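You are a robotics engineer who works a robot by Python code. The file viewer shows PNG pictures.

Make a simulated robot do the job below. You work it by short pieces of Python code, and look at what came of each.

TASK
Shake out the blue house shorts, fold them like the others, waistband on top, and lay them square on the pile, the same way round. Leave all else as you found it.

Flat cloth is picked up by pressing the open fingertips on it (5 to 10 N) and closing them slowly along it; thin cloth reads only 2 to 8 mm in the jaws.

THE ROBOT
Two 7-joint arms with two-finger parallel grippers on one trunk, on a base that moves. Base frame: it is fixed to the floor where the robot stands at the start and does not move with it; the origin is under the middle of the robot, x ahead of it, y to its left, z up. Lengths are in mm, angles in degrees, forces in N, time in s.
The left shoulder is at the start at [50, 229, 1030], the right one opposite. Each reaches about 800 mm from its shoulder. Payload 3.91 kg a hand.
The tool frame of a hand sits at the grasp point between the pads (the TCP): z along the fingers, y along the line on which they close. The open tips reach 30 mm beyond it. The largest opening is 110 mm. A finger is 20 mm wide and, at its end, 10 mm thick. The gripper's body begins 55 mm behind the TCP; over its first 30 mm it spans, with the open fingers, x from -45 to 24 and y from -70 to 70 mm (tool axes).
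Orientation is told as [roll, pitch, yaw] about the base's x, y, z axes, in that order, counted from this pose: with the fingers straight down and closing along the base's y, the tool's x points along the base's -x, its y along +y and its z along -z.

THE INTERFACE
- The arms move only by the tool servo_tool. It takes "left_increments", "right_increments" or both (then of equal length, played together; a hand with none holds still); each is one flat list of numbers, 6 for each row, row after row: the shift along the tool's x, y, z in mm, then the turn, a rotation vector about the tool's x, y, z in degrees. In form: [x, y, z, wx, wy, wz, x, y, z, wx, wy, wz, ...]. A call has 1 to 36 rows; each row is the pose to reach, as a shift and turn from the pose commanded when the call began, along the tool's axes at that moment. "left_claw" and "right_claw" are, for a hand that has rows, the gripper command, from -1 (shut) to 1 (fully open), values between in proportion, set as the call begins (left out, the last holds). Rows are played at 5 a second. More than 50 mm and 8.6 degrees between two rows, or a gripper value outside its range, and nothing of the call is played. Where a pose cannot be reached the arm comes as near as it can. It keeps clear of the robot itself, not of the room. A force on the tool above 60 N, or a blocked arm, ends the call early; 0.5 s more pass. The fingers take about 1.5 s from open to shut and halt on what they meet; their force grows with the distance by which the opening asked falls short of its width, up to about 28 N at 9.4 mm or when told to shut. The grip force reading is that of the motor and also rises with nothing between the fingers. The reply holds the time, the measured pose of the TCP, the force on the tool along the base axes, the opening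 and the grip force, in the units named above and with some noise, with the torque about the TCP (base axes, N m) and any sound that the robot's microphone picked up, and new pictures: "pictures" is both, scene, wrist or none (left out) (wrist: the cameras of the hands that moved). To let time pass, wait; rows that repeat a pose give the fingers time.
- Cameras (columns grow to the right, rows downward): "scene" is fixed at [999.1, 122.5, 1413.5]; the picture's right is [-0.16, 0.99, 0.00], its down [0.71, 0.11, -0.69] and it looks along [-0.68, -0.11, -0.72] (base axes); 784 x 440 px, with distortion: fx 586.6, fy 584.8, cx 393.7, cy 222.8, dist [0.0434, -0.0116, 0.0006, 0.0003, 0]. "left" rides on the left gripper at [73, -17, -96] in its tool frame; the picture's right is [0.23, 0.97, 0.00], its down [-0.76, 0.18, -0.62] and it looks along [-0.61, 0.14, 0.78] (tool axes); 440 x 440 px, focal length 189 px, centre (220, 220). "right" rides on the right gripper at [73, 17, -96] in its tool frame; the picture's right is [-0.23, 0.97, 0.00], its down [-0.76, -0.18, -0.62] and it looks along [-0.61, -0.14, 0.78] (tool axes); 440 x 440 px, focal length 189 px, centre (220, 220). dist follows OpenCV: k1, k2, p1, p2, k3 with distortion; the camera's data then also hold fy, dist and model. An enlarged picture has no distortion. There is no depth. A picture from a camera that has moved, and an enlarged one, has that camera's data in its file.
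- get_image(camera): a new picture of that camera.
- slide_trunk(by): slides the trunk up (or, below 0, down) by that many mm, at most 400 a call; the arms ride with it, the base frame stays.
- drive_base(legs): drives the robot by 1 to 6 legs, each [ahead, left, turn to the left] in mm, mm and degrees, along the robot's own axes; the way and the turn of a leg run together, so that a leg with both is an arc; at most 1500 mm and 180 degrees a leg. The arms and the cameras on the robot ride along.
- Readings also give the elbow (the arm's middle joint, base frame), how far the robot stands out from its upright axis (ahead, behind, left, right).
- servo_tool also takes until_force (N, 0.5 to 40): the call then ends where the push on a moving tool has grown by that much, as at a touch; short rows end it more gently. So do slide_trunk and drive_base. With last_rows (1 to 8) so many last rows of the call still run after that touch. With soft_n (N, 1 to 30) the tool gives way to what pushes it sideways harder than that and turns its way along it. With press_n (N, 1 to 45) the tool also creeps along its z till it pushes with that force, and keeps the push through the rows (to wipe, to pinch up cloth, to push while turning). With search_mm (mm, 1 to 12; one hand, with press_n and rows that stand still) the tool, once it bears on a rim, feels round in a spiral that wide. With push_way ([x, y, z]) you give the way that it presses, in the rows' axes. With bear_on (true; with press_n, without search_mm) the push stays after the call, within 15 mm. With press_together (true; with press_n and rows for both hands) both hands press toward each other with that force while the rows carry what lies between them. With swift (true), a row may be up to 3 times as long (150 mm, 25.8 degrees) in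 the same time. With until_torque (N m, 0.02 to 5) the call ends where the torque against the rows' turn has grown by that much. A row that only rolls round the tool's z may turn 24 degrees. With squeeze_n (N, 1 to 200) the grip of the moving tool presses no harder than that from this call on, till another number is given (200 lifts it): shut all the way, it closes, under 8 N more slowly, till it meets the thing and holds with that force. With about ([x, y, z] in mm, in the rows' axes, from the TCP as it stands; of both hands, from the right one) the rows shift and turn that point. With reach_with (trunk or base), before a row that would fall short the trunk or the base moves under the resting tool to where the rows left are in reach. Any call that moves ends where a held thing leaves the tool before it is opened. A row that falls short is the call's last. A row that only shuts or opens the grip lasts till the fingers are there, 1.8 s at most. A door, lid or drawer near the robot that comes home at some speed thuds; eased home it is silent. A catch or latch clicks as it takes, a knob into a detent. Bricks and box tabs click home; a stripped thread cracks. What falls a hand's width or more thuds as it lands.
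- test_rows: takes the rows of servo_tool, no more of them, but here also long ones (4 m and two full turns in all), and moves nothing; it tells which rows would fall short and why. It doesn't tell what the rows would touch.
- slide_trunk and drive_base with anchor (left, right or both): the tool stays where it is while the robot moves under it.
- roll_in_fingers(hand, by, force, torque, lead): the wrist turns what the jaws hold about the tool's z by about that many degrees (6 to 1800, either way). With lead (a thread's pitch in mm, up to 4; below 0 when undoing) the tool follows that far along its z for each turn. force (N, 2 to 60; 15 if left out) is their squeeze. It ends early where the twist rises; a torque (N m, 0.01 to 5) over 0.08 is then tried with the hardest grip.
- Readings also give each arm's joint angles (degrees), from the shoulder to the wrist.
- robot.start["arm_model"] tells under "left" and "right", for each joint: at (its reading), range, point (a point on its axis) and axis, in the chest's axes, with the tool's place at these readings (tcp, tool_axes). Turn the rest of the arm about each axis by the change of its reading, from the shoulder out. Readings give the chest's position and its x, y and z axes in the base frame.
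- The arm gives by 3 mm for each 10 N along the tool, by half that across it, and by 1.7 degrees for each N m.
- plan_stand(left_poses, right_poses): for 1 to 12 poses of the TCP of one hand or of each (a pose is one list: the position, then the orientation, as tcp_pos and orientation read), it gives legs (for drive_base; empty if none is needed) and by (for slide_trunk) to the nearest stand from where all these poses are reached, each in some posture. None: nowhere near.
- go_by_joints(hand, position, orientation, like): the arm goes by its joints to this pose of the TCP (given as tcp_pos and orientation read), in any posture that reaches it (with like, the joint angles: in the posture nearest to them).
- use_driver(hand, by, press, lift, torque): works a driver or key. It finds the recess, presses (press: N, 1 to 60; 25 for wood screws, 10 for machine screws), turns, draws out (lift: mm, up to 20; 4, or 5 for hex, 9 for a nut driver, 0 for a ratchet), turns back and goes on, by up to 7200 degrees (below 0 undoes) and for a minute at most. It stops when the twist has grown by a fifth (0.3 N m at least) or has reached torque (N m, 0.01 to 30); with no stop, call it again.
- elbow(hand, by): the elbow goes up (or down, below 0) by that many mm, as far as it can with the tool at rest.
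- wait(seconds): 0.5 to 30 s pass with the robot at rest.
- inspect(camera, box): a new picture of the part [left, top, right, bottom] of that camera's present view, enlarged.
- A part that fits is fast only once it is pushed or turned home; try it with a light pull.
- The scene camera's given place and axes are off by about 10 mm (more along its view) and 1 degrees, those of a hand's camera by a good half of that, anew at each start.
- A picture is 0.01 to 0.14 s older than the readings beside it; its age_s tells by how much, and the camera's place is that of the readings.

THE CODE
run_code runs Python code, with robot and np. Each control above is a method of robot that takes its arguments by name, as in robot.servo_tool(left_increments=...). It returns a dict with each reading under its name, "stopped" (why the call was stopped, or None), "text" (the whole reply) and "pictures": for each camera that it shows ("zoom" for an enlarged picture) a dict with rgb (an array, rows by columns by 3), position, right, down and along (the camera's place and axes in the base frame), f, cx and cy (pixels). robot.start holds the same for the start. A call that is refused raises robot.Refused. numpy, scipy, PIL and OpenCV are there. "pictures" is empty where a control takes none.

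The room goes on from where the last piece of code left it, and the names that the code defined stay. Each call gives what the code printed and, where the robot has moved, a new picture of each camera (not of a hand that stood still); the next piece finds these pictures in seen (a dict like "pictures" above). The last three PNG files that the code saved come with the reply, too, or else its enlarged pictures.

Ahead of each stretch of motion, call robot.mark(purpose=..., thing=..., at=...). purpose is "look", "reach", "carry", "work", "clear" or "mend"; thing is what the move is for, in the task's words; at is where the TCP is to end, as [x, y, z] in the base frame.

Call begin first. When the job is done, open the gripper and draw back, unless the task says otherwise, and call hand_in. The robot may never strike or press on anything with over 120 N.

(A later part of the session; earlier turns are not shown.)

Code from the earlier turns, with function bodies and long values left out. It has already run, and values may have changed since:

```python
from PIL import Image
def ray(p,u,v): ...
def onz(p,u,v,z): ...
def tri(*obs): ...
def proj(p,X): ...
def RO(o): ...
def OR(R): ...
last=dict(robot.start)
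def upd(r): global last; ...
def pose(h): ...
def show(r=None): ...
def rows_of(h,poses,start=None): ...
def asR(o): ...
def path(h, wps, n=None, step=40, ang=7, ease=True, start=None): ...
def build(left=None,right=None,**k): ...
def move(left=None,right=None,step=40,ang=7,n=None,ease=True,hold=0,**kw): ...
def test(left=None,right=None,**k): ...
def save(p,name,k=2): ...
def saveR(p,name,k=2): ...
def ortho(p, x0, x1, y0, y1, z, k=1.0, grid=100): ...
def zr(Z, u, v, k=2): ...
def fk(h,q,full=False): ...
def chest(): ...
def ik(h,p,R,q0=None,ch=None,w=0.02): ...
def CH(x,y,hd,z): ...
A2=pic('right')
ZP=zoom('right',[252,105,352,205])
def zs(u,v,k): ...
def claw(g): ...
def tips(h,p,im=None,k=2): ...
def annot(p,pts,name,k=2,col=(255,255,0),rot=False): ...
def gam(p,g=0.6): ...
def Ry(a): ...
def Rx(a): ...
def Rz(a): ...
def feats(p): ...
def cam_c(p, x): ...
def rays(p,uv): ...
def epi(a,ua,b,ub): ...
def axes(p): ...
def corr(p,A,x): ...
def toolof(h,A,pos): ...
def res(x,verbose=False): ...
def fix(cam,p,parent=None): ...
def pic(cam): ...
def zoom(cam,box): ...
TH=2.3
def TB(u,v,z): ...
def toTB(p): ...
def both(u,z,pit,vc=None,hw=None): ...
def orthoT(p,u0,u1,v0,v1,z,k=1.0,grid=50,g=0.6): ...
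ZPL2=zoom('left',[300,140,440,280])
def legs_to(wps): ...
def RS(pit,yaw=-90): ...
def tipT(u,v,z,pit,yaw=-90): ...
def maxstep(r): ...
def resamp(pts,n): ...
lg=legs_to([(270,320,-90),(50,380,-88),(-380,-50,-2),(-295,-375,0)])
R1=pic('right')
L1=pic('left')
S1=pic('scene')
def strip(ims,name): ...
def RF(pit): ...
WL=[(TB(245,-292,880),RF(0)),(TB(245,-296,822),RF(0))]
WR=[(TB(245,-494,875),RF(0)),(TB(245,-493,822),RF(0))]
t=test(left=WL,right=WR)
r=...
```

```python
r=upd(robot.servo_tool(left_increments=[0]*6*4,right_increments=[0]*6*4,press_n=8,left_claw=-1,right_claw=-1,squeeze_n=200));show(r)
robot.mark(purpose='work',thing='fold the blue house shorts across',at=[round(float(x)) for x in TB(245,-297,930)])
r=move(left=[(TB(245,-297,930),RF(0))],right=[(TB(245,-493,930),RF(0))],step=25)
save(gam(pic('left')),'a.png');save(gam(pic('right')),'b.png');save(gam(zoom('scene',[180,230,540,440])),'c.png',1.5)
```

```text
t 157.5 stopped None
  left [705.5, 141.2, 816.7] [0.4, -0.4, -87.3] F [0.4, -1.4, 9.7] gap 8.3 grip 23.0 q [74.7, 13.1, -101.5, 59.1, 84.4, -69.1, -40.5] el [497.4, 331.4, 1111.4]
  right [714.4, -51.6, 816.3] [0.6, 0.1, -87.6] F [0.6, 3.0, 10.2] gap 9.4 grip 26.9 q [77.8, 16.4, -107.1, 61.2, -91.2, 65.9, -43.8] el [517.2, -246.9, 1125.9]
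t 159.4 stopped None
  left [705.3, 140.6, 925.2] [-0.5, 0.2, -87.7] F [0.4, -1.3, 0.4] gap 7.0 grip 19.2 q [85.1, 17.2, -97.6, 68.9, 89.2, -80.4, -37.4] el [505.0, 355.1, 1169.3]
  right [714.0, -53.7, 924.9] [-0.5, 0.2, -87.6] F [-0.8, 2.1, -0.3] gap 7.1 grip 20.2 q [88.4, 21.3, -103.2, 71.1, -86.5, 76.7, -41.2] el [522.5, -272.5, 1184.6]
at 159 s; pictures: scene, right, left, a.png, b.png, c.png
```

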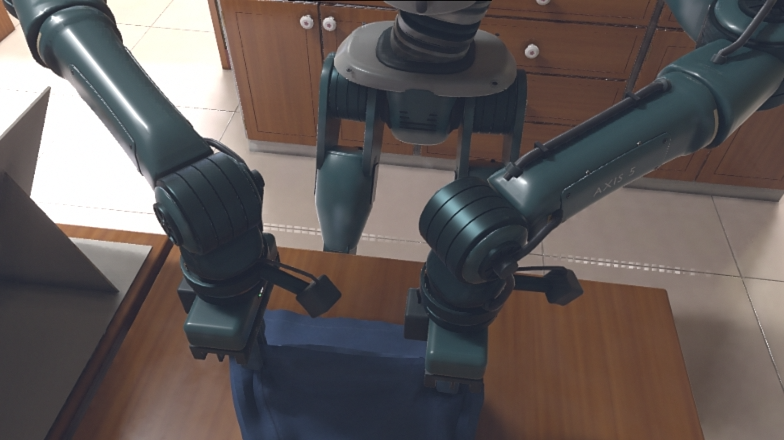

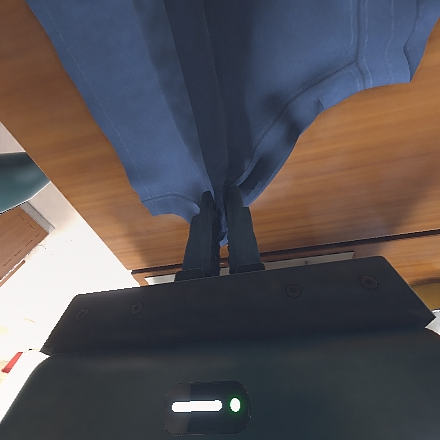

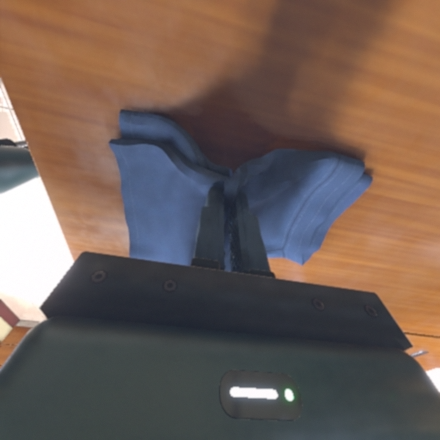

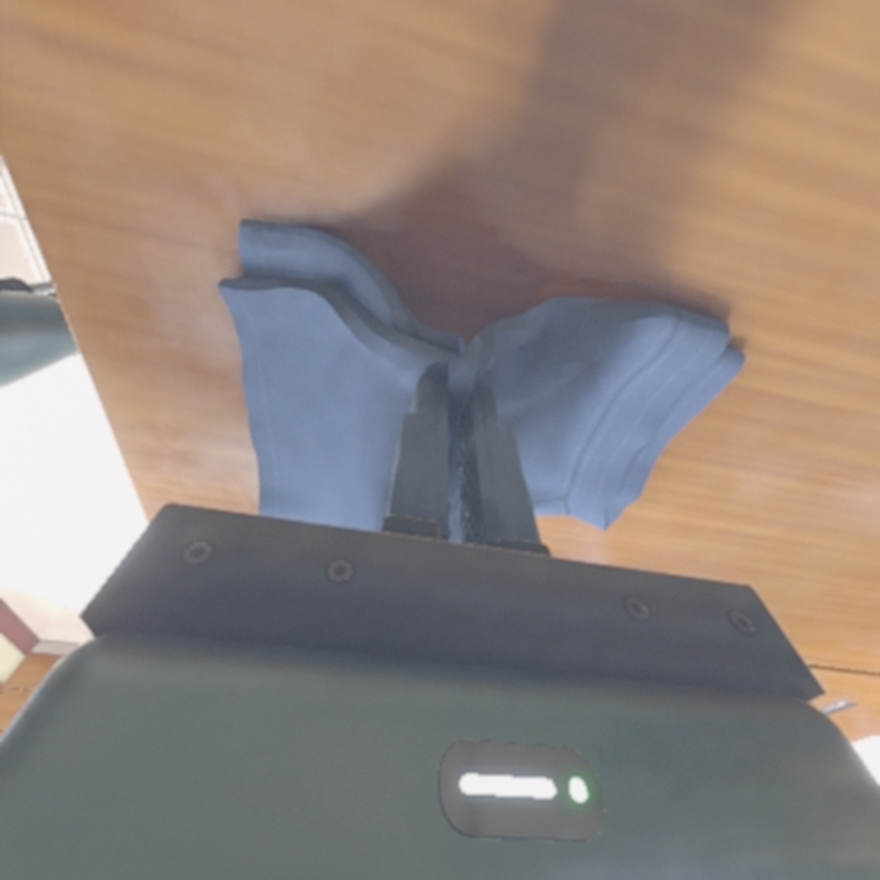

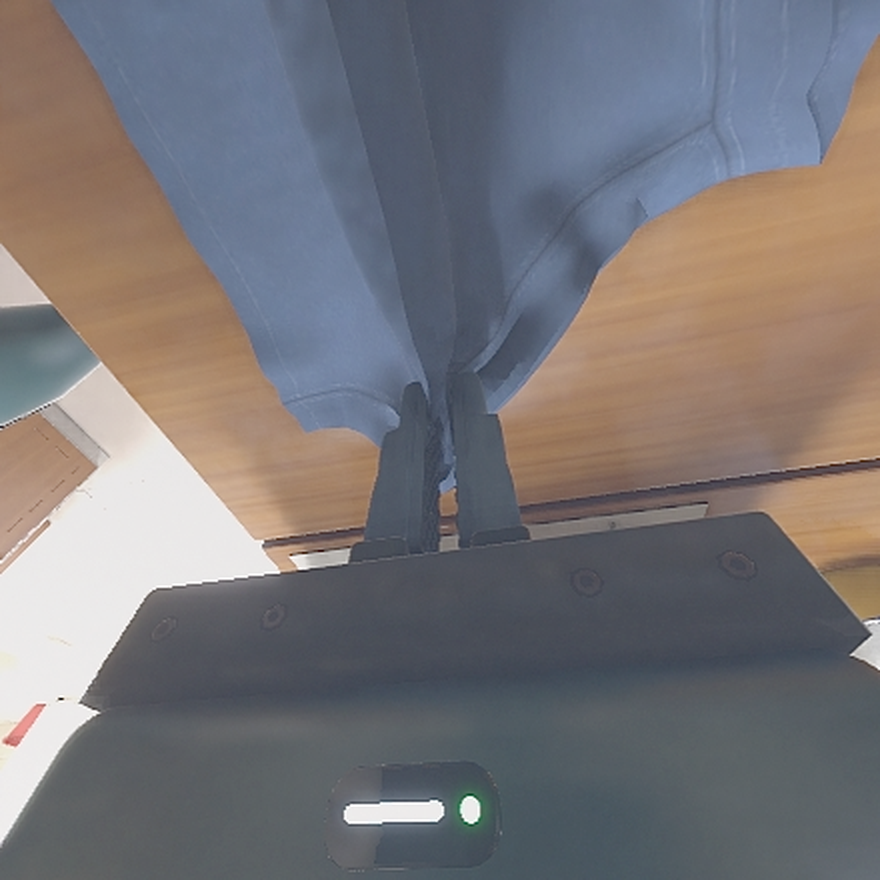

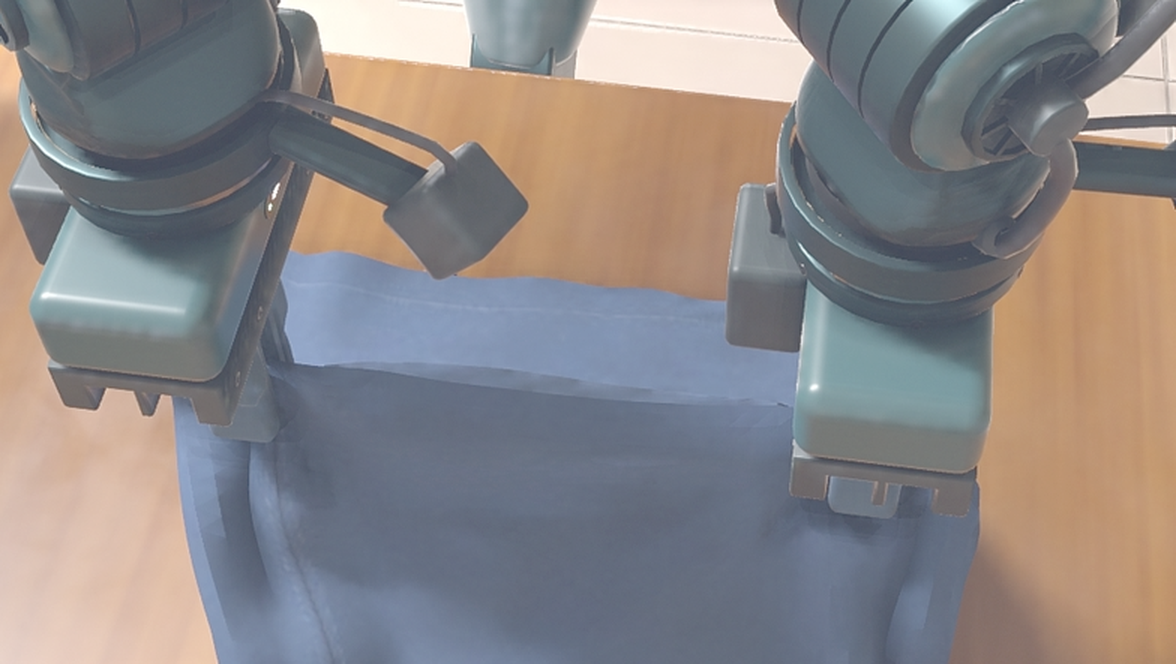

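```python
r=move(left=[(TB(245,-297,1135),RF(-5))],right=[(TB(245,-493,1135),RF(-5))],step=30,left_claw=-1,right_claw=-1)
ZPc=fix('right',ZP,A2)
def o2p(p,u,v,z): return proj(p,TB(u,v,z))[0]
for nm,a_,b_ in(('waist/mid',(725,143),(998,-313)),('waist/side',(779,333),(806,-338)),('fold/side',(117,668),(683,-90)),('hem top',(654,524),(696,-284)),('hem 2',(630,573),(672,-271))):
    X,e=tri((ZPc,*zr(ZPc,*a_)),(ZPL2,*o2p(ZPL2,*b_,825)));print(nm,toTB(X),e)
print('fold/mid',toTB(onz(ZPc,*zr(ZPc,212,285),825)))
orthoT(ZPc,620,1060,-400,30,825,2,g=0.8).save('a.png')
save(gam(pic('left')),'b.png');save(gam(pic('scene')),'c.png',1.5)
```

```text
t 161.8 stopped None
  left [705.7, 143.1, 1133.9] [5.1, 0.1, -88.1] F [0.0, -1.4, -2.2] gap 7.0 grip 19.7 q [103.8, 18.7, -88.3, 71.8, 96.4, -97.0, -36.2] el [496.8, 364.2, 1269.5]
  right [713.8, -52.9, 1133.7] [5.0, -0.3, -87.6] F [-0.4, 1.9, -0.5] gap 7.1 grip 20.4 q [108.3, 22.8, -95.9, 73.9, -78.2, 93.0, -40.1] el [498.4, -277.6, 1286.2]
waist/mid [ 993.6 -310.7  828.3] [0.8, 0.8]
waist/side [ 806.7 -338.3  825. ] [0.4, 0.4]
fold/side [683.9 -90.1 826.4] [1.7, 1.7]
hem top [ 699.4 -286.3  822.5] [0.5, 0.5]
hem 2 [ 680.2 -277.1  817.6] [0.6, 0.6]
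fold/mid [960.  -45.4 825. ]
at 164 s; pictures: scene, right, left, a.png, b.png, c.png
```

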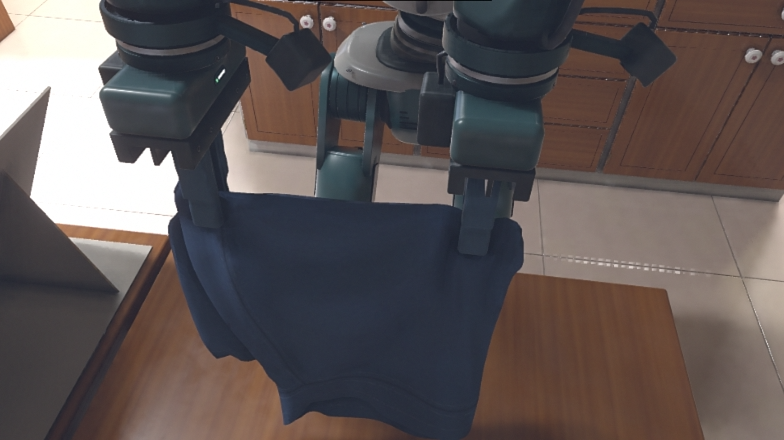

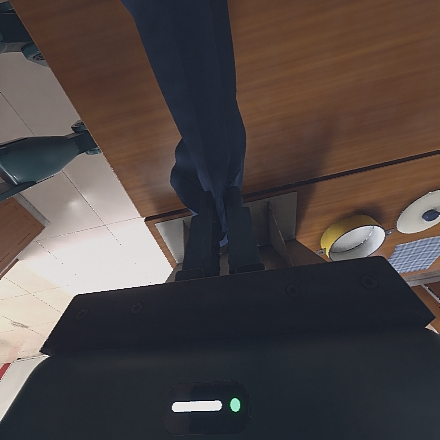

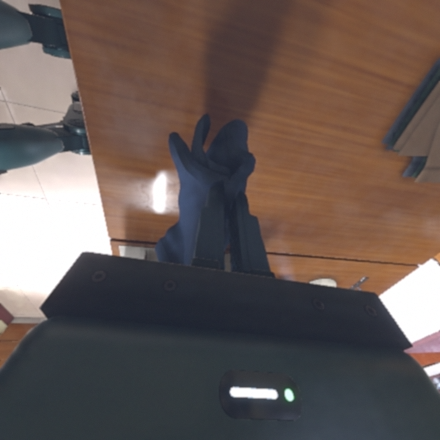

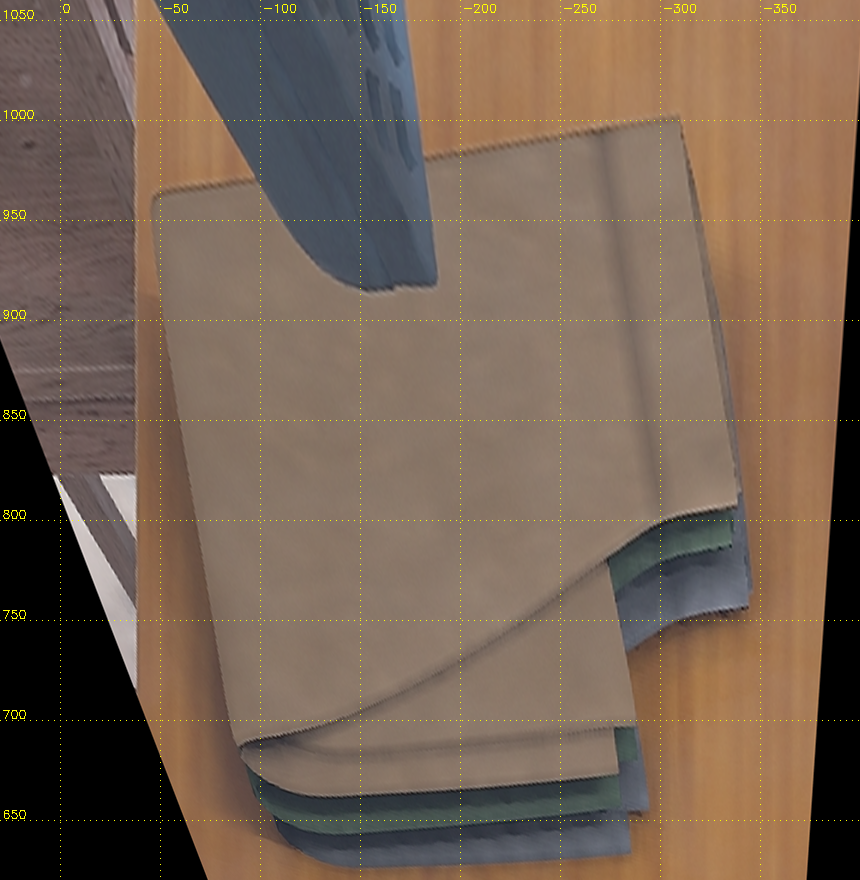

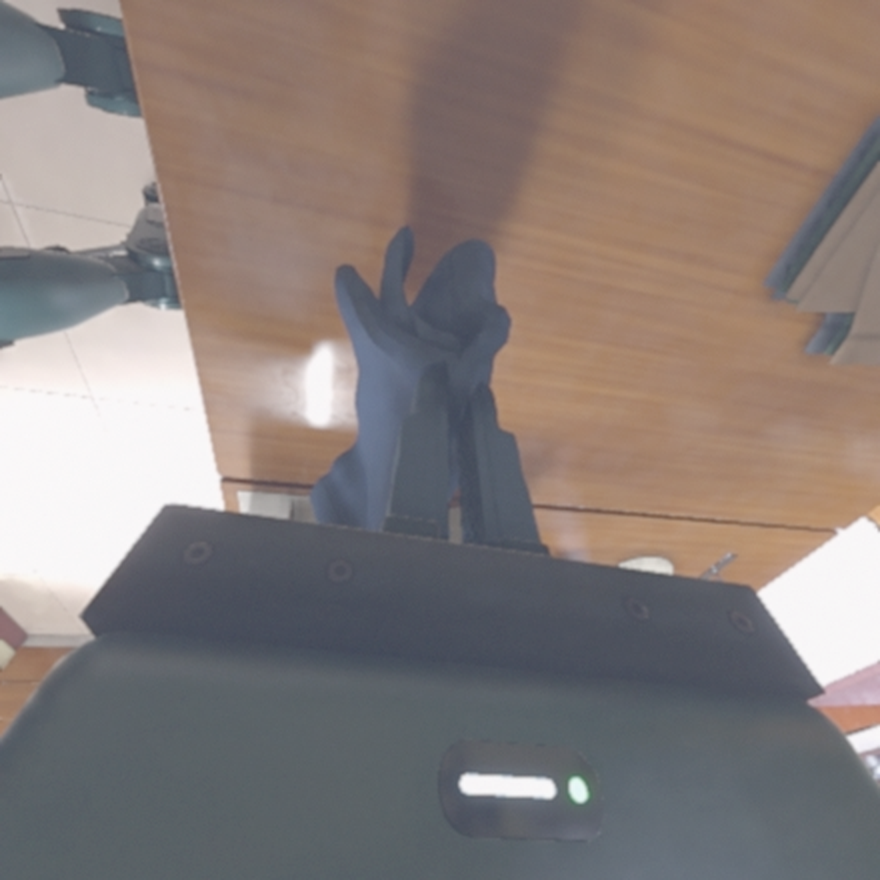

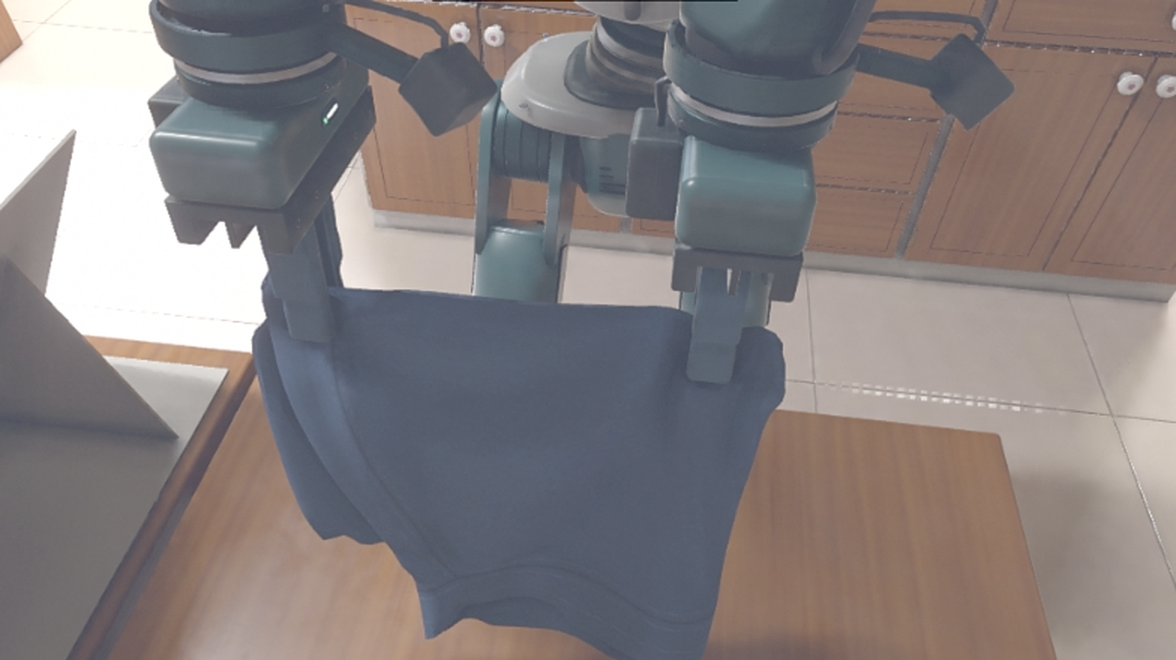

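```python
lg=legs_to([(-380,-50,-2),(50,385,-88),(755,380,-81.5)]);print(lg)
robot.mark(purpose='carry',thing='the folded blue house shorts to the pile',at=[round(float(x)) for x in TB(930,-140,1135)])
r=upd(robot.drive_base(legs=lg));show(r);print(r['robot x, y, heading'],toTB([*last['robot x, y, heading'][:2],0]))
print(toTB(pose('left')[0]),toTB(pose('right')[0]))
R1=pic('right');L1=pic('left')
strip([orthoT(q,620,1060,-400,30,827,1.6,g=0.8) for q in(L1,R1)],'a.png');save(gam(L1),'b.png')
```

```text
[[-90.0, 323.7, -1.6], [-3.9, 673.1, -86.0], [69.5, 702.0, 6.5]]
t 180.2 stopped None
  left [1370.2, 322.2, 1134.0] [5.0, 0.3, -168.9] F [-2.0, -1.0, -0.5] gap 6.7 grip 18.5 q [103.8, 18.7, -88.3, 71.8, 96.4, -97.0, -36.2] el [1553.4, 566.2, 1266.6]
  right [1178.0, 284.0, 1132.3] [5.1, -0.4, -168.4] F [0.3, -0.4, -0.6] gap 7.0 grip 20.2 q [108.3, 22.9, -95.9, 74.0, -78.3, 93.0, -40.1] el [922.4, 458.2, 1285.6]
[1185.4, 843.8, -79.4] [752.5 384.9   0. ]
[ 916.2 -143.7 1134. ] [ 722.6 -174.1 1132.3]
at 181 s; pictures: scene, right, left, a.png, b.png
```

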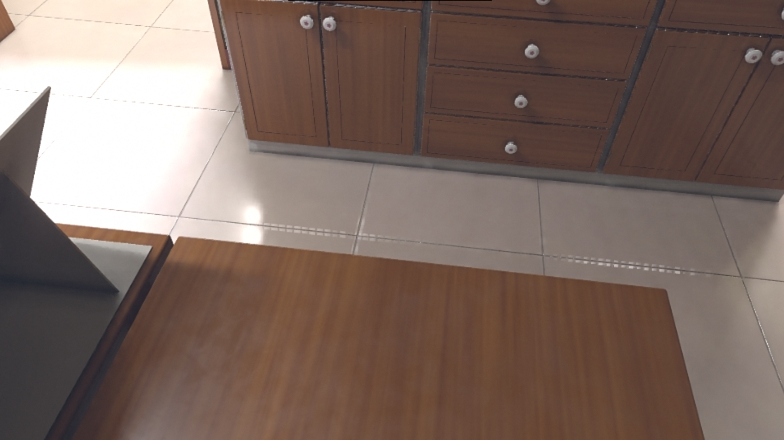

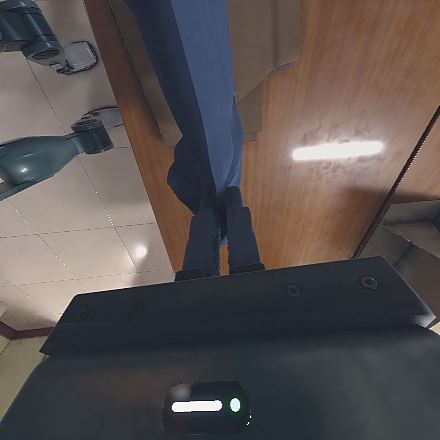

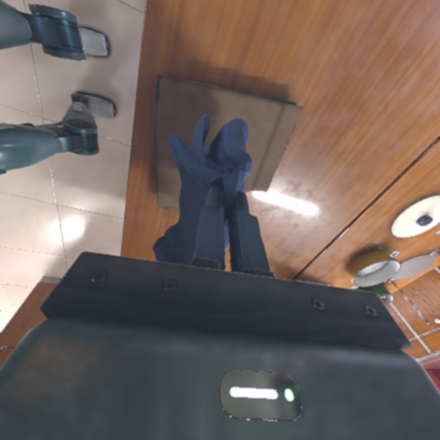

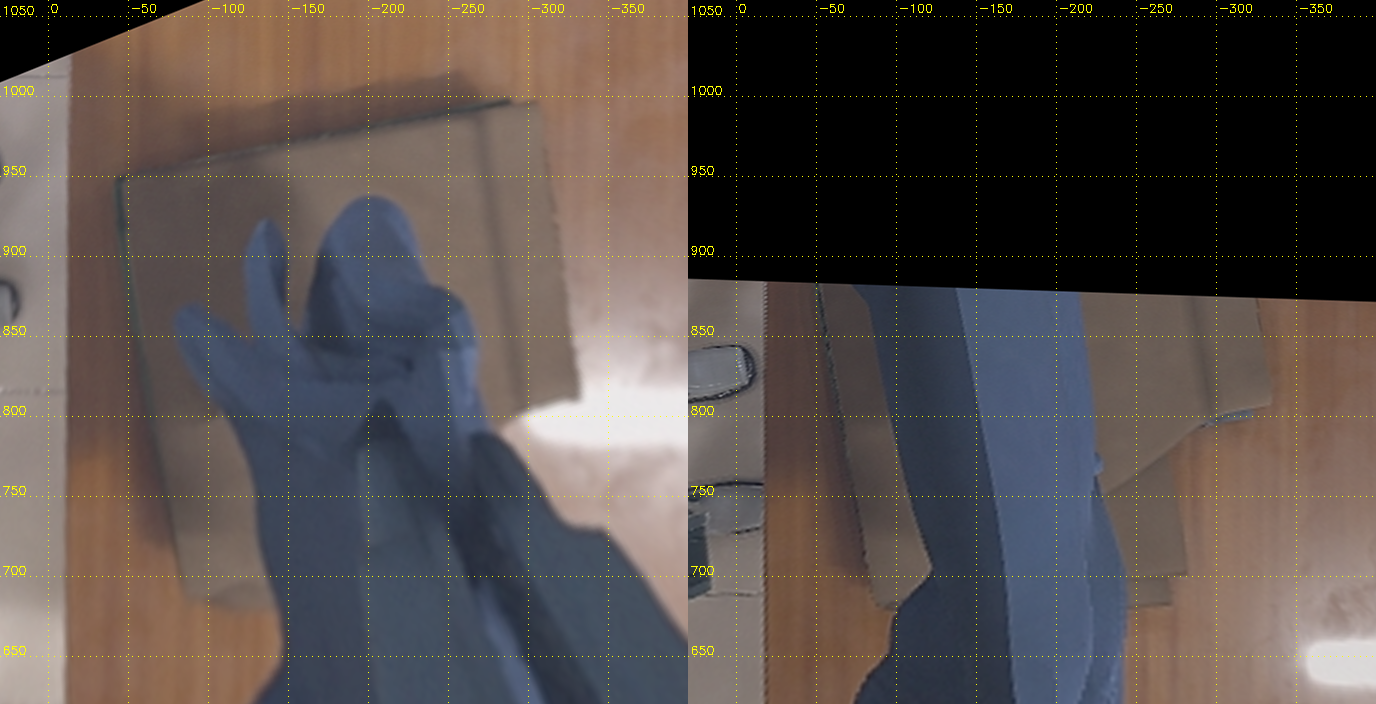

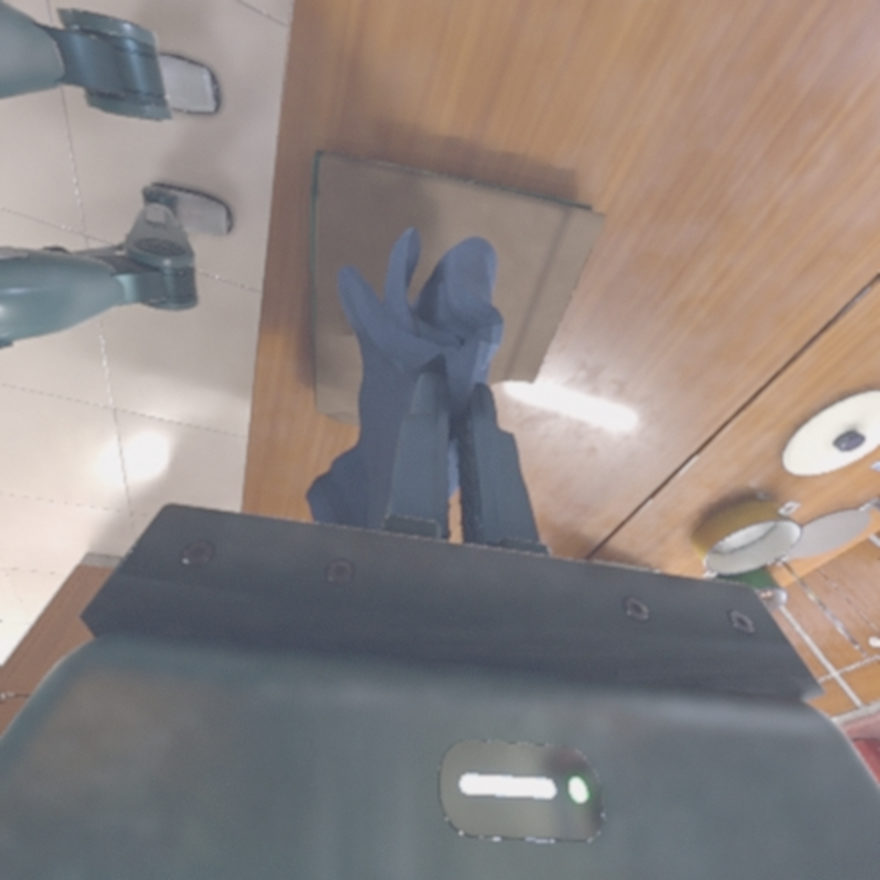

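```python
PA=9.2;F0=np.array([951,-45.]);Aa=np.array([np.sin(np.radians(PA)),-np.cos(np.radians(PA))]);Bb=np.array([-np.cos(np.radians(PA)),-np.sin(np.radians(PA))])
def PF(a,b,z): return TB(*(F0+a*Aa+b*Bb),z)
def toPF(p): q=toTB(p);d=q[:2]-F0;return np.array([d@Aa,d@Bb,q[2]])
def RP(pit): return Rz(TH-90+PA)@Ry(pit)@RO([0,0,-90])
def tipP(a,b,z,pit): R_=RP(pit);return PF(a,b,z)-30*R_[:,2],R_
BL,BR=38,233
print(toPF(pose('left')[0]),toPF(pose('right')[0]))
WL=[tipP(275,BL,1100,-45)];WR=[tipP(275,BR,1100,-45)]
t=test(left=WL,right=WR)
if 'every row is in reach' in t['text']:
    robot.mark(purpose='carry',thing='the folded blue house shorts onto the pile',at=[round(float(x)) for x in WL[0][0]])
    r=move(left=WL,right=WR,step=22,ang=5,hold=2)
    L2=pic('left');R2=pic('right');save(gam(L2),'a.png');save(gam(R2),'b.png')
```

```text
[  91.8   50.2 1134. ] [  91.   246.1 1132.3]
every row is in reach
t 183.7 stopped None
  left [1413.4, 166.7, 1121.6] [44.8, -0.3, -168.7] F [-1.0, 0.6, -0.5] gap 6.6 grip 17.9 q [99.6, 16.2, -95.8, 62.1, 64.7, -61.8, -35.3] el [1544.4, 554.9, 1244.0]
  right [1223.5, 127.5, 1120.3] [44.7, 0.0, -168.3] F [0.6, -0.2, -1.2] gap 6.9 grip 19.7 q [102.3, 15.7, -101.4, 61.0, -110.1, 58.1, -36.6] el [963.9, 448.3, 1258.0]
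at 185 s; pictures: scene, right, left, a.png, b.png
```

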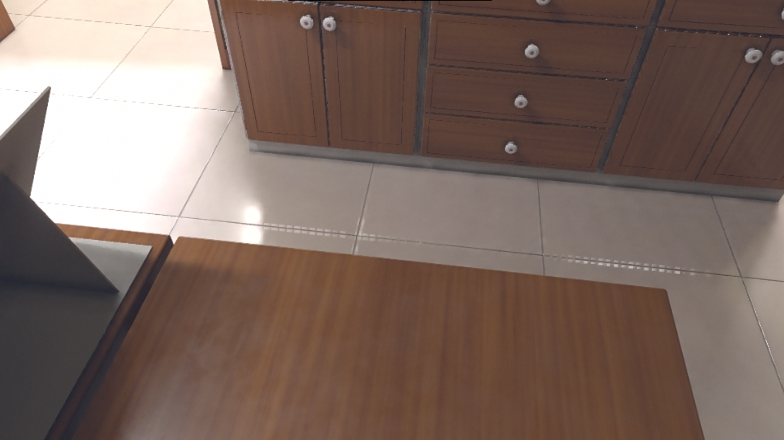

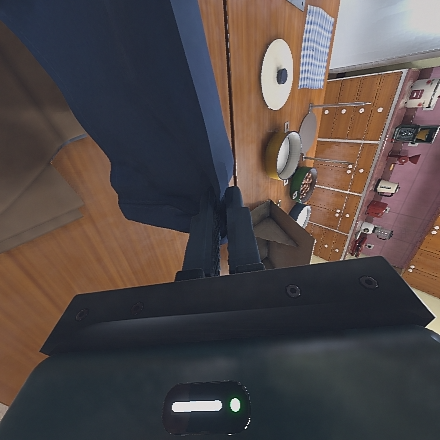

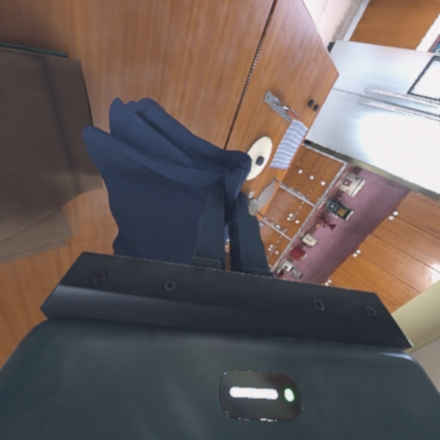

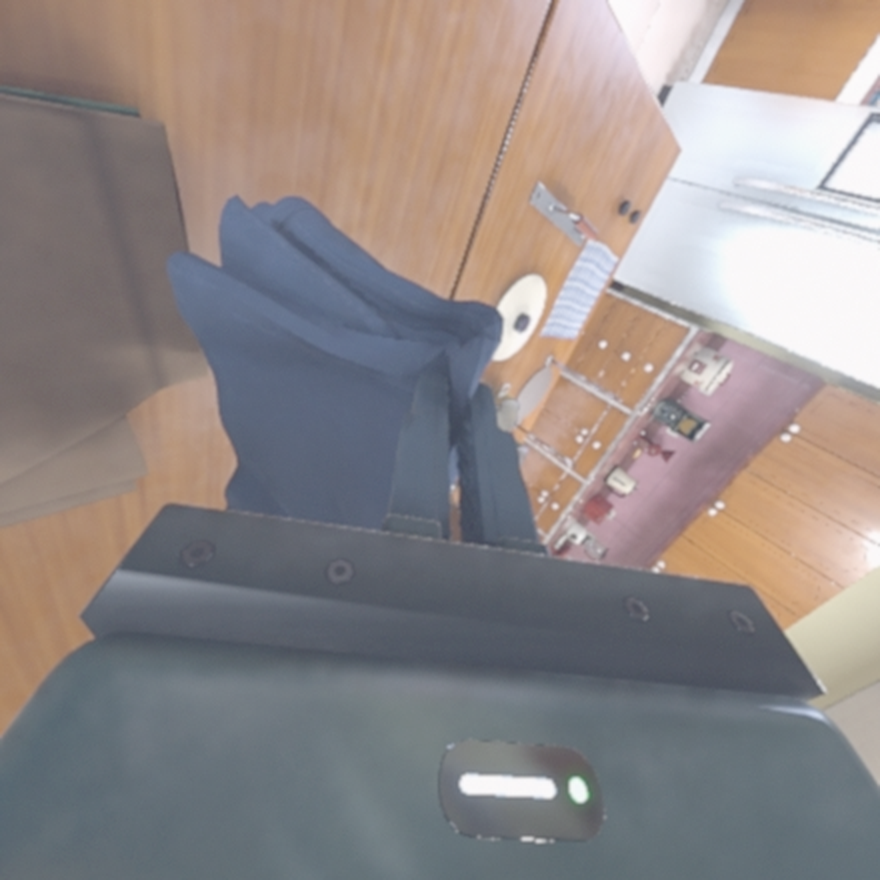

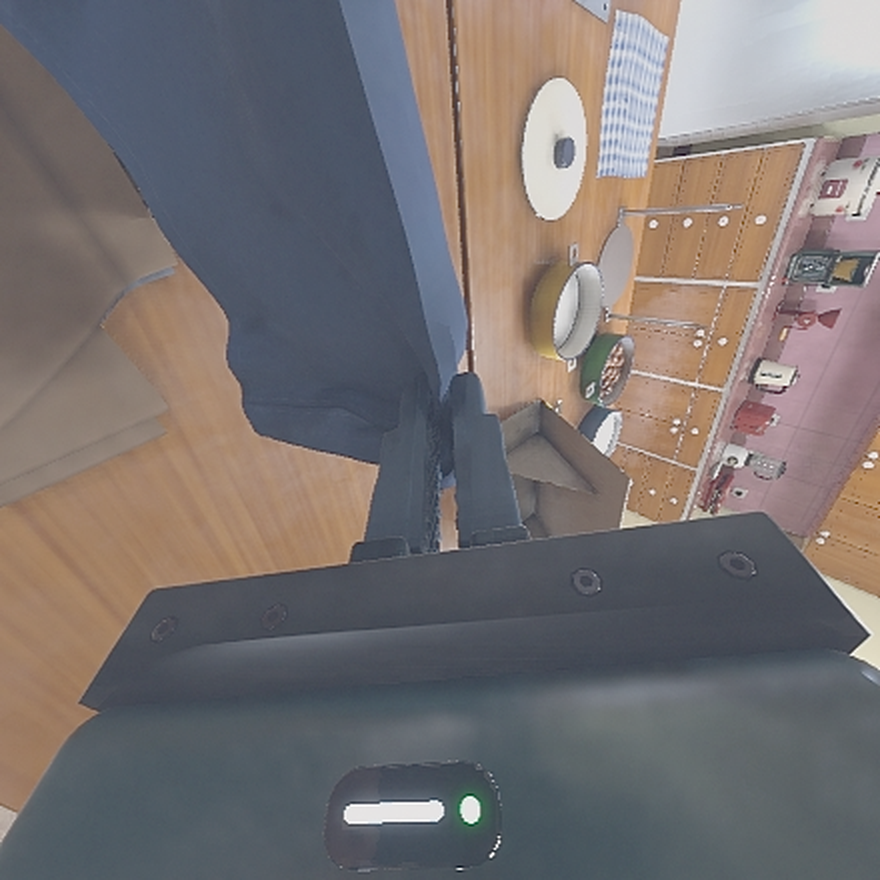

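```python
for nm,c,uv in(('outer leg inner corner',L2,(175,255)),('inner leg inner corner',L2,(237,197)),('waist',L2,(295,198)),('outer leg outer corner',R2,(255,432)),('outer hem',R2,(228,340)),('hem mid',R2,(130,170))):
    print(nm,[toPF(onz(c,*zs(*uv,2),z)) for z in(880,910,940)])
print(toPF(onz(L2,*zs(164,124,2),827)),toPF(onz(R2,*zs(176,265,2),827)),toPF(onz(R2,*zs(167,408,2),823)))
```

```text
outer leg inner corner [array([243. ,  57.2, 880. ]), array([235.4,  47.5, 910. ]), array([227.9,  37.8, 940. ])]
inner leg inner corner [array([285.4,  21.5, 880. ]), array([273.6,  15.4, 910. ]), array([261.8,   9.3, 940. ])]
waist [array([325.9,  18.9, 880. ]), array([310. ,  13.1, 910. ]), array([294.1,   7.2, 940. ])]
outer leg outer corner [array([234.8, 315.5, 880. ]), array([231.1, 300.6, 910. ]), array([227.4, 285.7, 940. ])]
outer hem [array([254.6, 239.8, 880. ]), array([249., 232., 910.]), array([243.5, 224.2, 940. ])]
hem mid [array([256.3, 133.2, 880. ]), array([250.6, 135.3, 910. ]), array([244.9, 137.5, 940. ])]
[265.3  -5.4 827. ] [259.8 189.  827. ] [193.7 283.7 823. ]
at 185 s; pictures: none, as the robot has not moved
```

```python
tr=[(278,1085,-45),(280,1062,-45),(277,1040,-45),(268,1024,-46),(252,1012,-47),(232,1002,-48),(210,991,-49),(188,978,-50),(166,964,-51),(146,950,-52),(135,942,-53)]
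a=dict(left_increments=rows_of('left',[tipP(x,BL,z,p_) for x,z,p_ in tr]),right_increments=rows_of('right',[tipP(x,BR,z,p_) for x,z,p_ in tr]))
t=robot.test_rows(**a);print(t['text'])
if 'every row is in reach' in t['text']:
    robot.mark(purpose='carry',thing='lay the folded blue house shorts on the pile',at=[round(float(x)) for x in tipP(25,BL,843,-62)[0]])
    r=upd(robot.servo_tool(**a));show(r)
    L2=pic('left');R2=pic('right');save(gam(L2),'a.png');save(gam(R2),'b.png')
```

```text
every row is in reach
t 188.5 stopped None
  left [1386.6, 305.4, 958.7] [53.5, -0.1, -168.4] F [-2.5, 0.0, -1.0] gap 6.5 grip 17.6 q [85.5, 29.6, -107.4, 104.0, 24.3, -69.2, 7.6] el [1606.0, 589.7, 1168.1]
  right [1195.0, 266.6, 961.3] [52.9, 0.1, -168.7] F [1.7, 0.0, -1.0] gap 6.6 grip 19.2 q [90.5, 29.4, -113.0, 104.1, -153.5, 65.3, 10.1] el [892.1, 452.2, 1186.9]
at 189 s; pictures: scene, right, left, a.png, b.png
```

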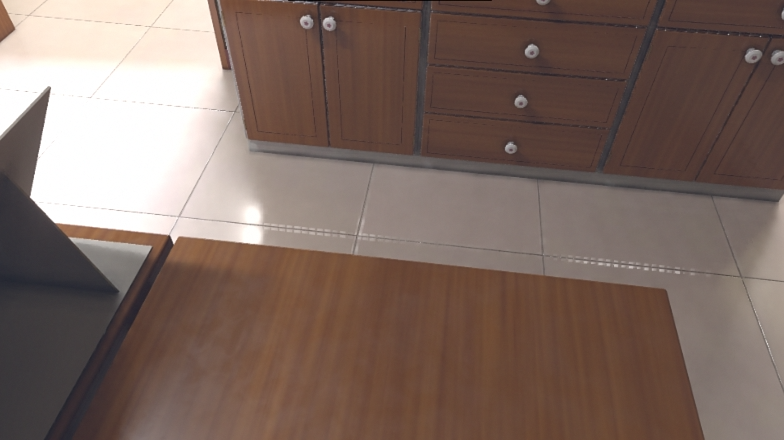

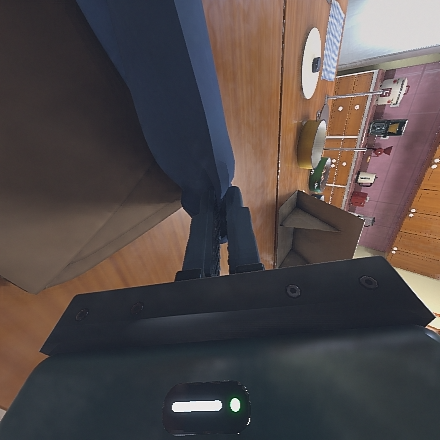

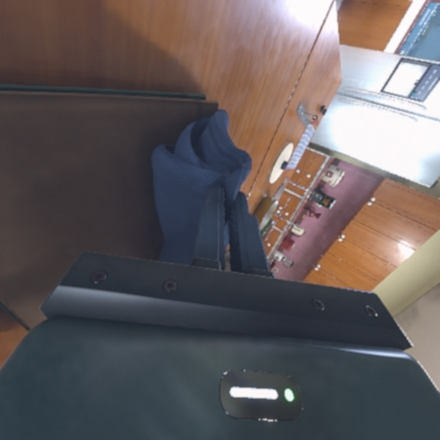

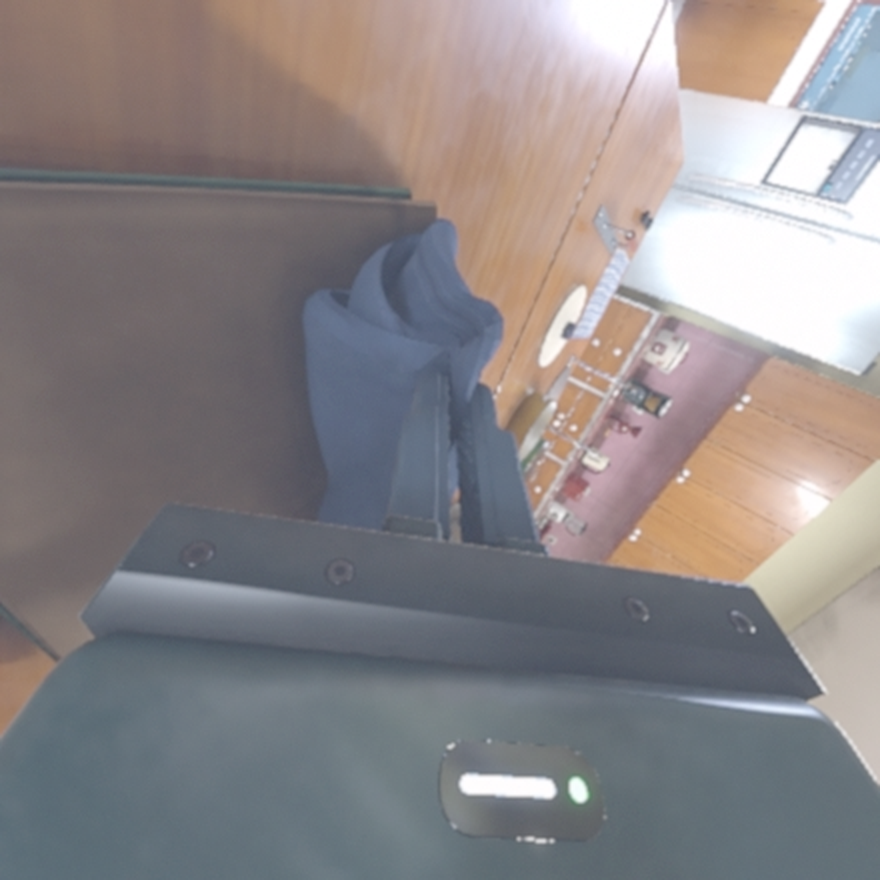

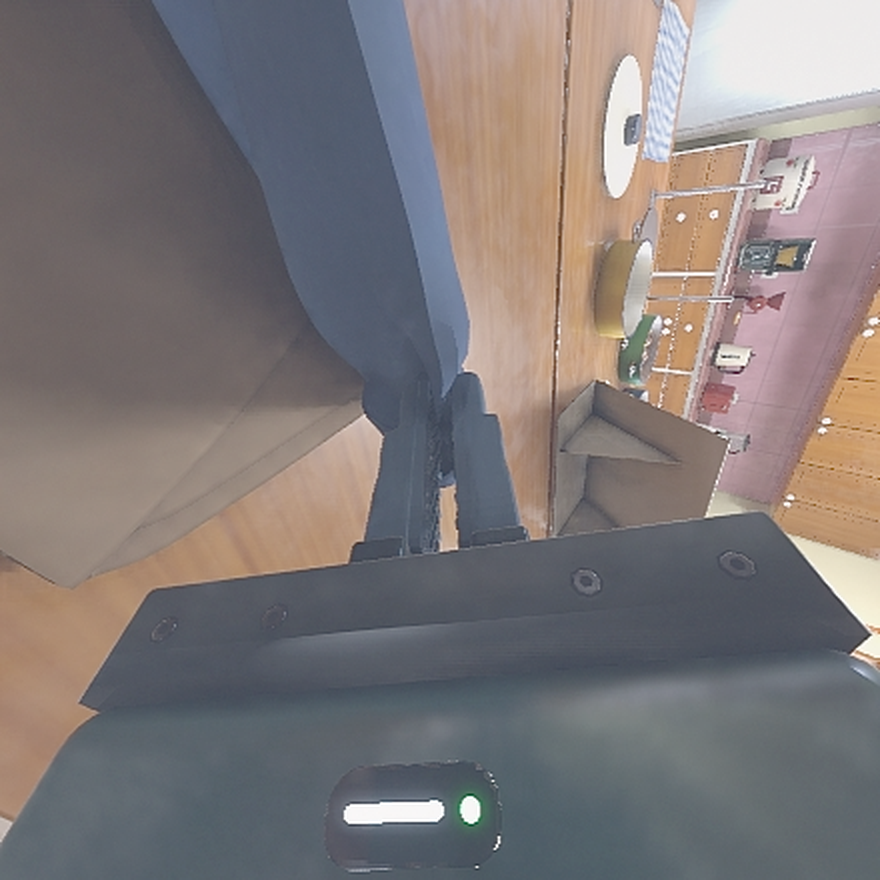

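```python
tr=[(120,931,-54),(102,917,-55),(84,902,-57),(67,887,-58),(52,872,-60),(40,859,-61),(31,850,-62),(26,845,-62),(25,844,-62)]
a=dict(left_increments=rows_of('left',[tipP(x,BL,z,p_) for x,z,p_ in tr]),right_increments=rows_of('right',[tipP(x,BR,z,p_) for x,z,p_ in tr]))
t=robot.test_rows(**a);print(t['text'])
for h,b in(('left',BL),('right',BR)):
    q=None
    for x,z,p_ in tr[::2]+[(-10,870,-62)]:
        q,e,el=ik(h,*tipP(x,b,z,p_),q0=q);print(h,x,q,round(e,1),toTB(el))
save(gam(zoom('left',[130,80,270,220]),.5),'a.png')
```

```text
right hand would fall short: row 5, 6, 7, 8, 9 (row 5: joint 3, 5 at its end (1 is at the shoulder); short by 13.0 mm and 1.0 degrees; another posture of the arm reaches the last pose; with reach_with the robot looks for a place from which the rows are in reach)
left 120 [  84.2   29.6 -108.3  106.4   21.4  -71.4   10. ] 0.0 [1165.3  116.9 1160.1]
left 84 [  79.2   29.8 -111.5  111.3   11.   -76.9   16.7] 0.0 [1165.8  121.9 1135.3]
left 52 [  73.8   28.9 -115.3  113.3    1.1  -82.2   22.2] 0.0 [1161.   126.5 1108.3]
left 31 [  69.8   27.8 -118.1  113.1   -5.3  -85.5   25.6] 0.0 [1155.1  130.3 1088.5]
left 25 [  68.9   27.5 -118.7  113.1   -6.3  -86.2   26.2] 0.0 [1153.8  131.4 1083.9]
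left -10 [  69.5   28.5 -118.7  122.1   -6.2  -93.9   25.1] 0.0 [1158.4  133.1 1087.4]
right 120 [  88.9   30.2 -114.   106.8 -157.7   67.2   12.8] 0.0 [ 438.4    8.6 1181.1]
right 84 [  96.1   23.  -132.   112.  -164.    70.1   33.8] 0.0 [ 472.8   -0.4 1212.2]
right 52 [ 100.3    8.8 -147.   113.8 -164.    75.2   54.5] 7.5 [ 545.    -5.  1233.1]
right 31 [  95.6    6.  -147.   113.5 -164.    81.7   56.3] 19.4 [ 560.1   -6.3 1208.1]
right 25 [  94.4    5.6 -147.   113.5 -164.    82.9   56.6] 21.3 [ 562.6   -6.3 1201.9]
right -10 [  97.     5.5 -147.   122.8 -164.    89.8   59.1] 14.5 [ 562.7   -5.6 1215.9]
at 189 s; pictures: scene, a.png
```

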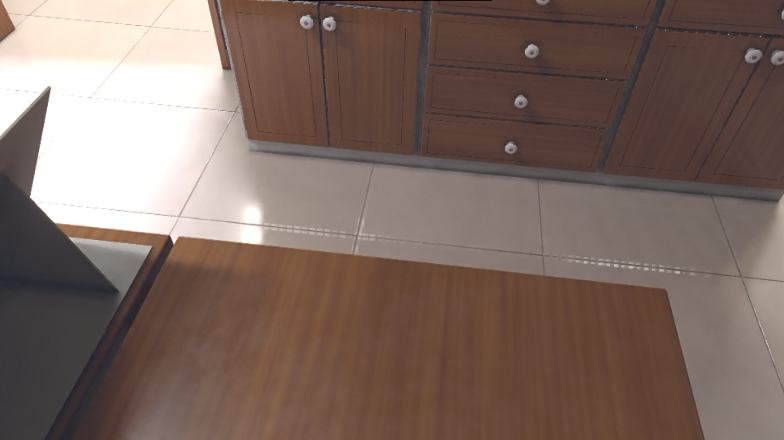

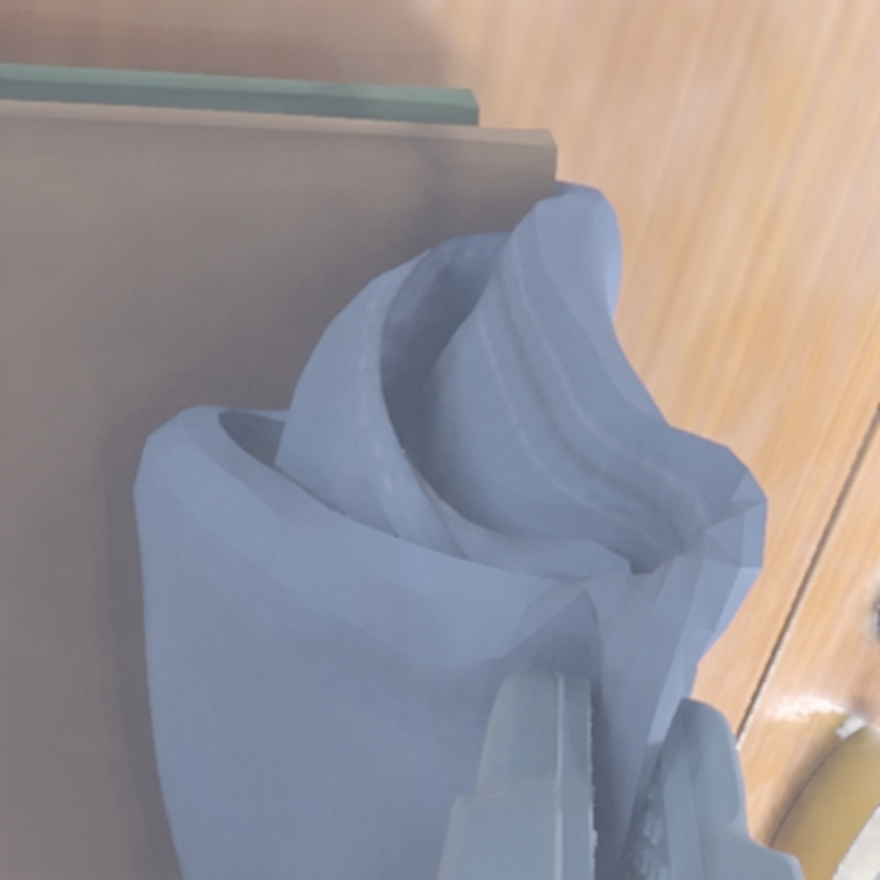

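```python
c0,C0=chest();q00={h:np.array(last[h+'_joint angles']) for h in('left','right')}
seq=[(135,942,-53),(84,902,-55),(52,872,-57),(25,844,-58),(-15,872,-58),(-40,930,-50)]
for back,tz in((0,1060),(0,1010),(100,1200),(100,1100),(60,1050)):
    ch=(c0-C0[:,0]*back+[0,0,tz-c0[2]],C0);print(back,tz)
    for h,b in(('left',BL),('right',BR)):
        q=q00[h];o=[]
        for x,z,p_ in seq:
            q,e,el=ik(h,*tipP(x,b,z,p_),q0=q,ch=ch);o.append((round(q[2]),round(q[3]),round(q[4]),round(q[5]),round(e),round(el[2])))
        print('  ',h,o)
```

```text
0 1060
   left [(-98, 108, 43, -76, 0, 1102), (-102, 120, 34, -82, 0, 1080), (-105, 126, 25, -86, 0, 1060), (-109, 129, 18, -91, 0, 1040), (-107, 138, 22, -99, 0, 1049), (-92, 141, 46, -102, 0, 1088)]
   right [(-105, 109, -134, 70, 0, 1124), (-108, 120, -145, 76, 0, 1103), (-111, 127, -154, 81, 0, 1082), (-115, 130, -162, 86, 0, 1062), (-112, 139, -158, 94, 0, 1074), (-99, 142, -133, 95, 0, 1116)]
0 1010
   left [(-94, 107, 50, -78, 0, 1073), (-97, 120, 41, -83, 0, 1055), (-101, 127, 33, -88, 0, 1038), (-104, 132, 27, -92, 0, 1020), (-101, 140, 32, -100, 0, 1034), (-86, 139, 57, -102, 0, 1072)]
   right [(-101, 107, -128, 72, 0, 1094), (-103, 121, -137, 78, 0, 1077), (-106, 128, -146, 82, 0, 1060), (-110, 133, -153, 87, 0, 1042), (-106, 141, -147, 94, 0, 1058), (-93, 141, -121, 95, 0, 1097)]
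100 1200
   left [(-106, 77, 32, -54, 0, 1168), (-108, 88, 19, -60, 0, 1142), (-109, 93, 11, -64, 0, 1120), (-111, 95, 4, -67, 0, 1101), (-111, 107, 5, -76, 0, 1111), (-106, 117, 22, -80, 0, 1152)]
   right [(-112, 78, -146, 50, 0, 1186), (-113, 89, -159, 56, 0, 1160), (-133, 93, -164, 57, 0, 1195), (-147, 95, -164, 60, 5, 1213), (-147, 108, -164, 67, 2, 1238), (-144, 118, -150, 60, 0, 1307)]
100 1100
   left [(-100, 82, 43, -61, 0, 1115), (-102, 96, 31, -66, 0, 1094), (-105, 103, 23, -70, 0, 1074), (-107, 107, 16, -73, 0, 1056), (-106, 117, 18, -81, 0, 1068), (-98, 122, 38, -85, 0, 1107)]
   right [(-107, 83, -134, 56, 0, 1134), (-108, 96, -147, 61, 0, 1113), (-110, 103, -156, 65, 0, 1093), (-112, 107, -163, 69, 0, 1074), (-111, 118, -162, 76, 0, 1088), (-104, 123, -141, 79, 0, 1130)]
60 1050
   left [(-97, 93, 46, -69, 0, 1091), (-100, 107, 36, -74, 0, 1071), (-103, 114, 28, -78, 0, 1052), (-105, 119, 21, -81, 0, 1035), (-104, 128, 24, -89, 0, 1047), (-93, 130, 46, -92, 0, 1086)]
   right [(-104, 94, -131, 63, 0, 1111), (-106, 107, -142, 69, 0, 1092), (-108, 115, -151, 73, 0, 1073), (-111, 119, -158, 77, 0, 1055), (-109, 129, -155, 84, 0, 1069), (-99, 131, -132, 86, 0, 1109)]
at 189 s; pictures: none, as the robot has not moved
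```

```python
r=upd(robot.slide_trunk(by=-175,anchor='both'));show(r);print(toPF(pose('left')[0]),toPF(pose('right')[0]))
tr=[(120,931,-53),(102,917,-54),(84,902,-54),(67,887,-55),(52,872,-55),(40,859,-56),(31,850,-56),(26,845,-56),(24,844,-56)]
a=dict(left_increments=rows_of('left',[tipP(x,BL-2,z,p_) for x,z,p_ in tr]),right_increments=rows_of('right',[tipP(x,BR-3,z,p_) for x,z,p_ in tr]))
t=robot.test_rows(**a);print(t['text'])
if 'every row is in reach' in t['text']:
    r=upd(robot.servo_tool(**a));show(r);print(toPF(pose('left')[0]),toPF(pose('right')[0]))
    L2=pic('left');R2=pic('right');save(gam(L2),'a.png');save(gam(R2),'b.png')
```

```text
t 192.2 stopped None
  left [1387.0, 304.5, 960.4] [53.3, -0.1, -168.3] F [-1.1, 0.1, -1.2] gap 6.5 grip 17.3 q [103.4, 32.1, -96.5, 107.6, 48.1, -76.6, -6.6] el [1616.5, 601.3, 1083.9]
  right [1194.6, 265.5, 961.9] [52.9, 0.0, -168.7] F [1.0, -0.2, -0.9] gap 6.6 grip 19.6 q [109.7, 32.5, -103.6, 107.6, -128.2, 70.8, -5.1] el [874.3, 471.4, 1111.7]
[112.5  37.2 960.4] [112.4 233.5 961.9]
every row is in reach
t 194.5 stopped None
  left [1366.6, 415.2, 860.0] [56.3, 0.0, -168.6] F [-0.4, -1.5, 0.9] gap 6.7 grip 18.0 q [94.5, 34.0, -106.2, 131.8, 28.3, -90.0, 15.2] el [1627.4, 604.1, 1032.9]
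  right [1176.7, 377.3, 860.7] [56.2, 0.0, -168.5] F [0.3, -1.1, -0.1] gap 7.1 grip 20.4 q [100.6, 33.5, -112.2, 132.0, -150.3, 85.4, 18.6] el [865.9, 460.6, 1061.9]
[ -0.   35.1 860. ] [ -0.7 228.8 860.7]
at 195 s; pictures: scene, right, left, a.png, b.png
```

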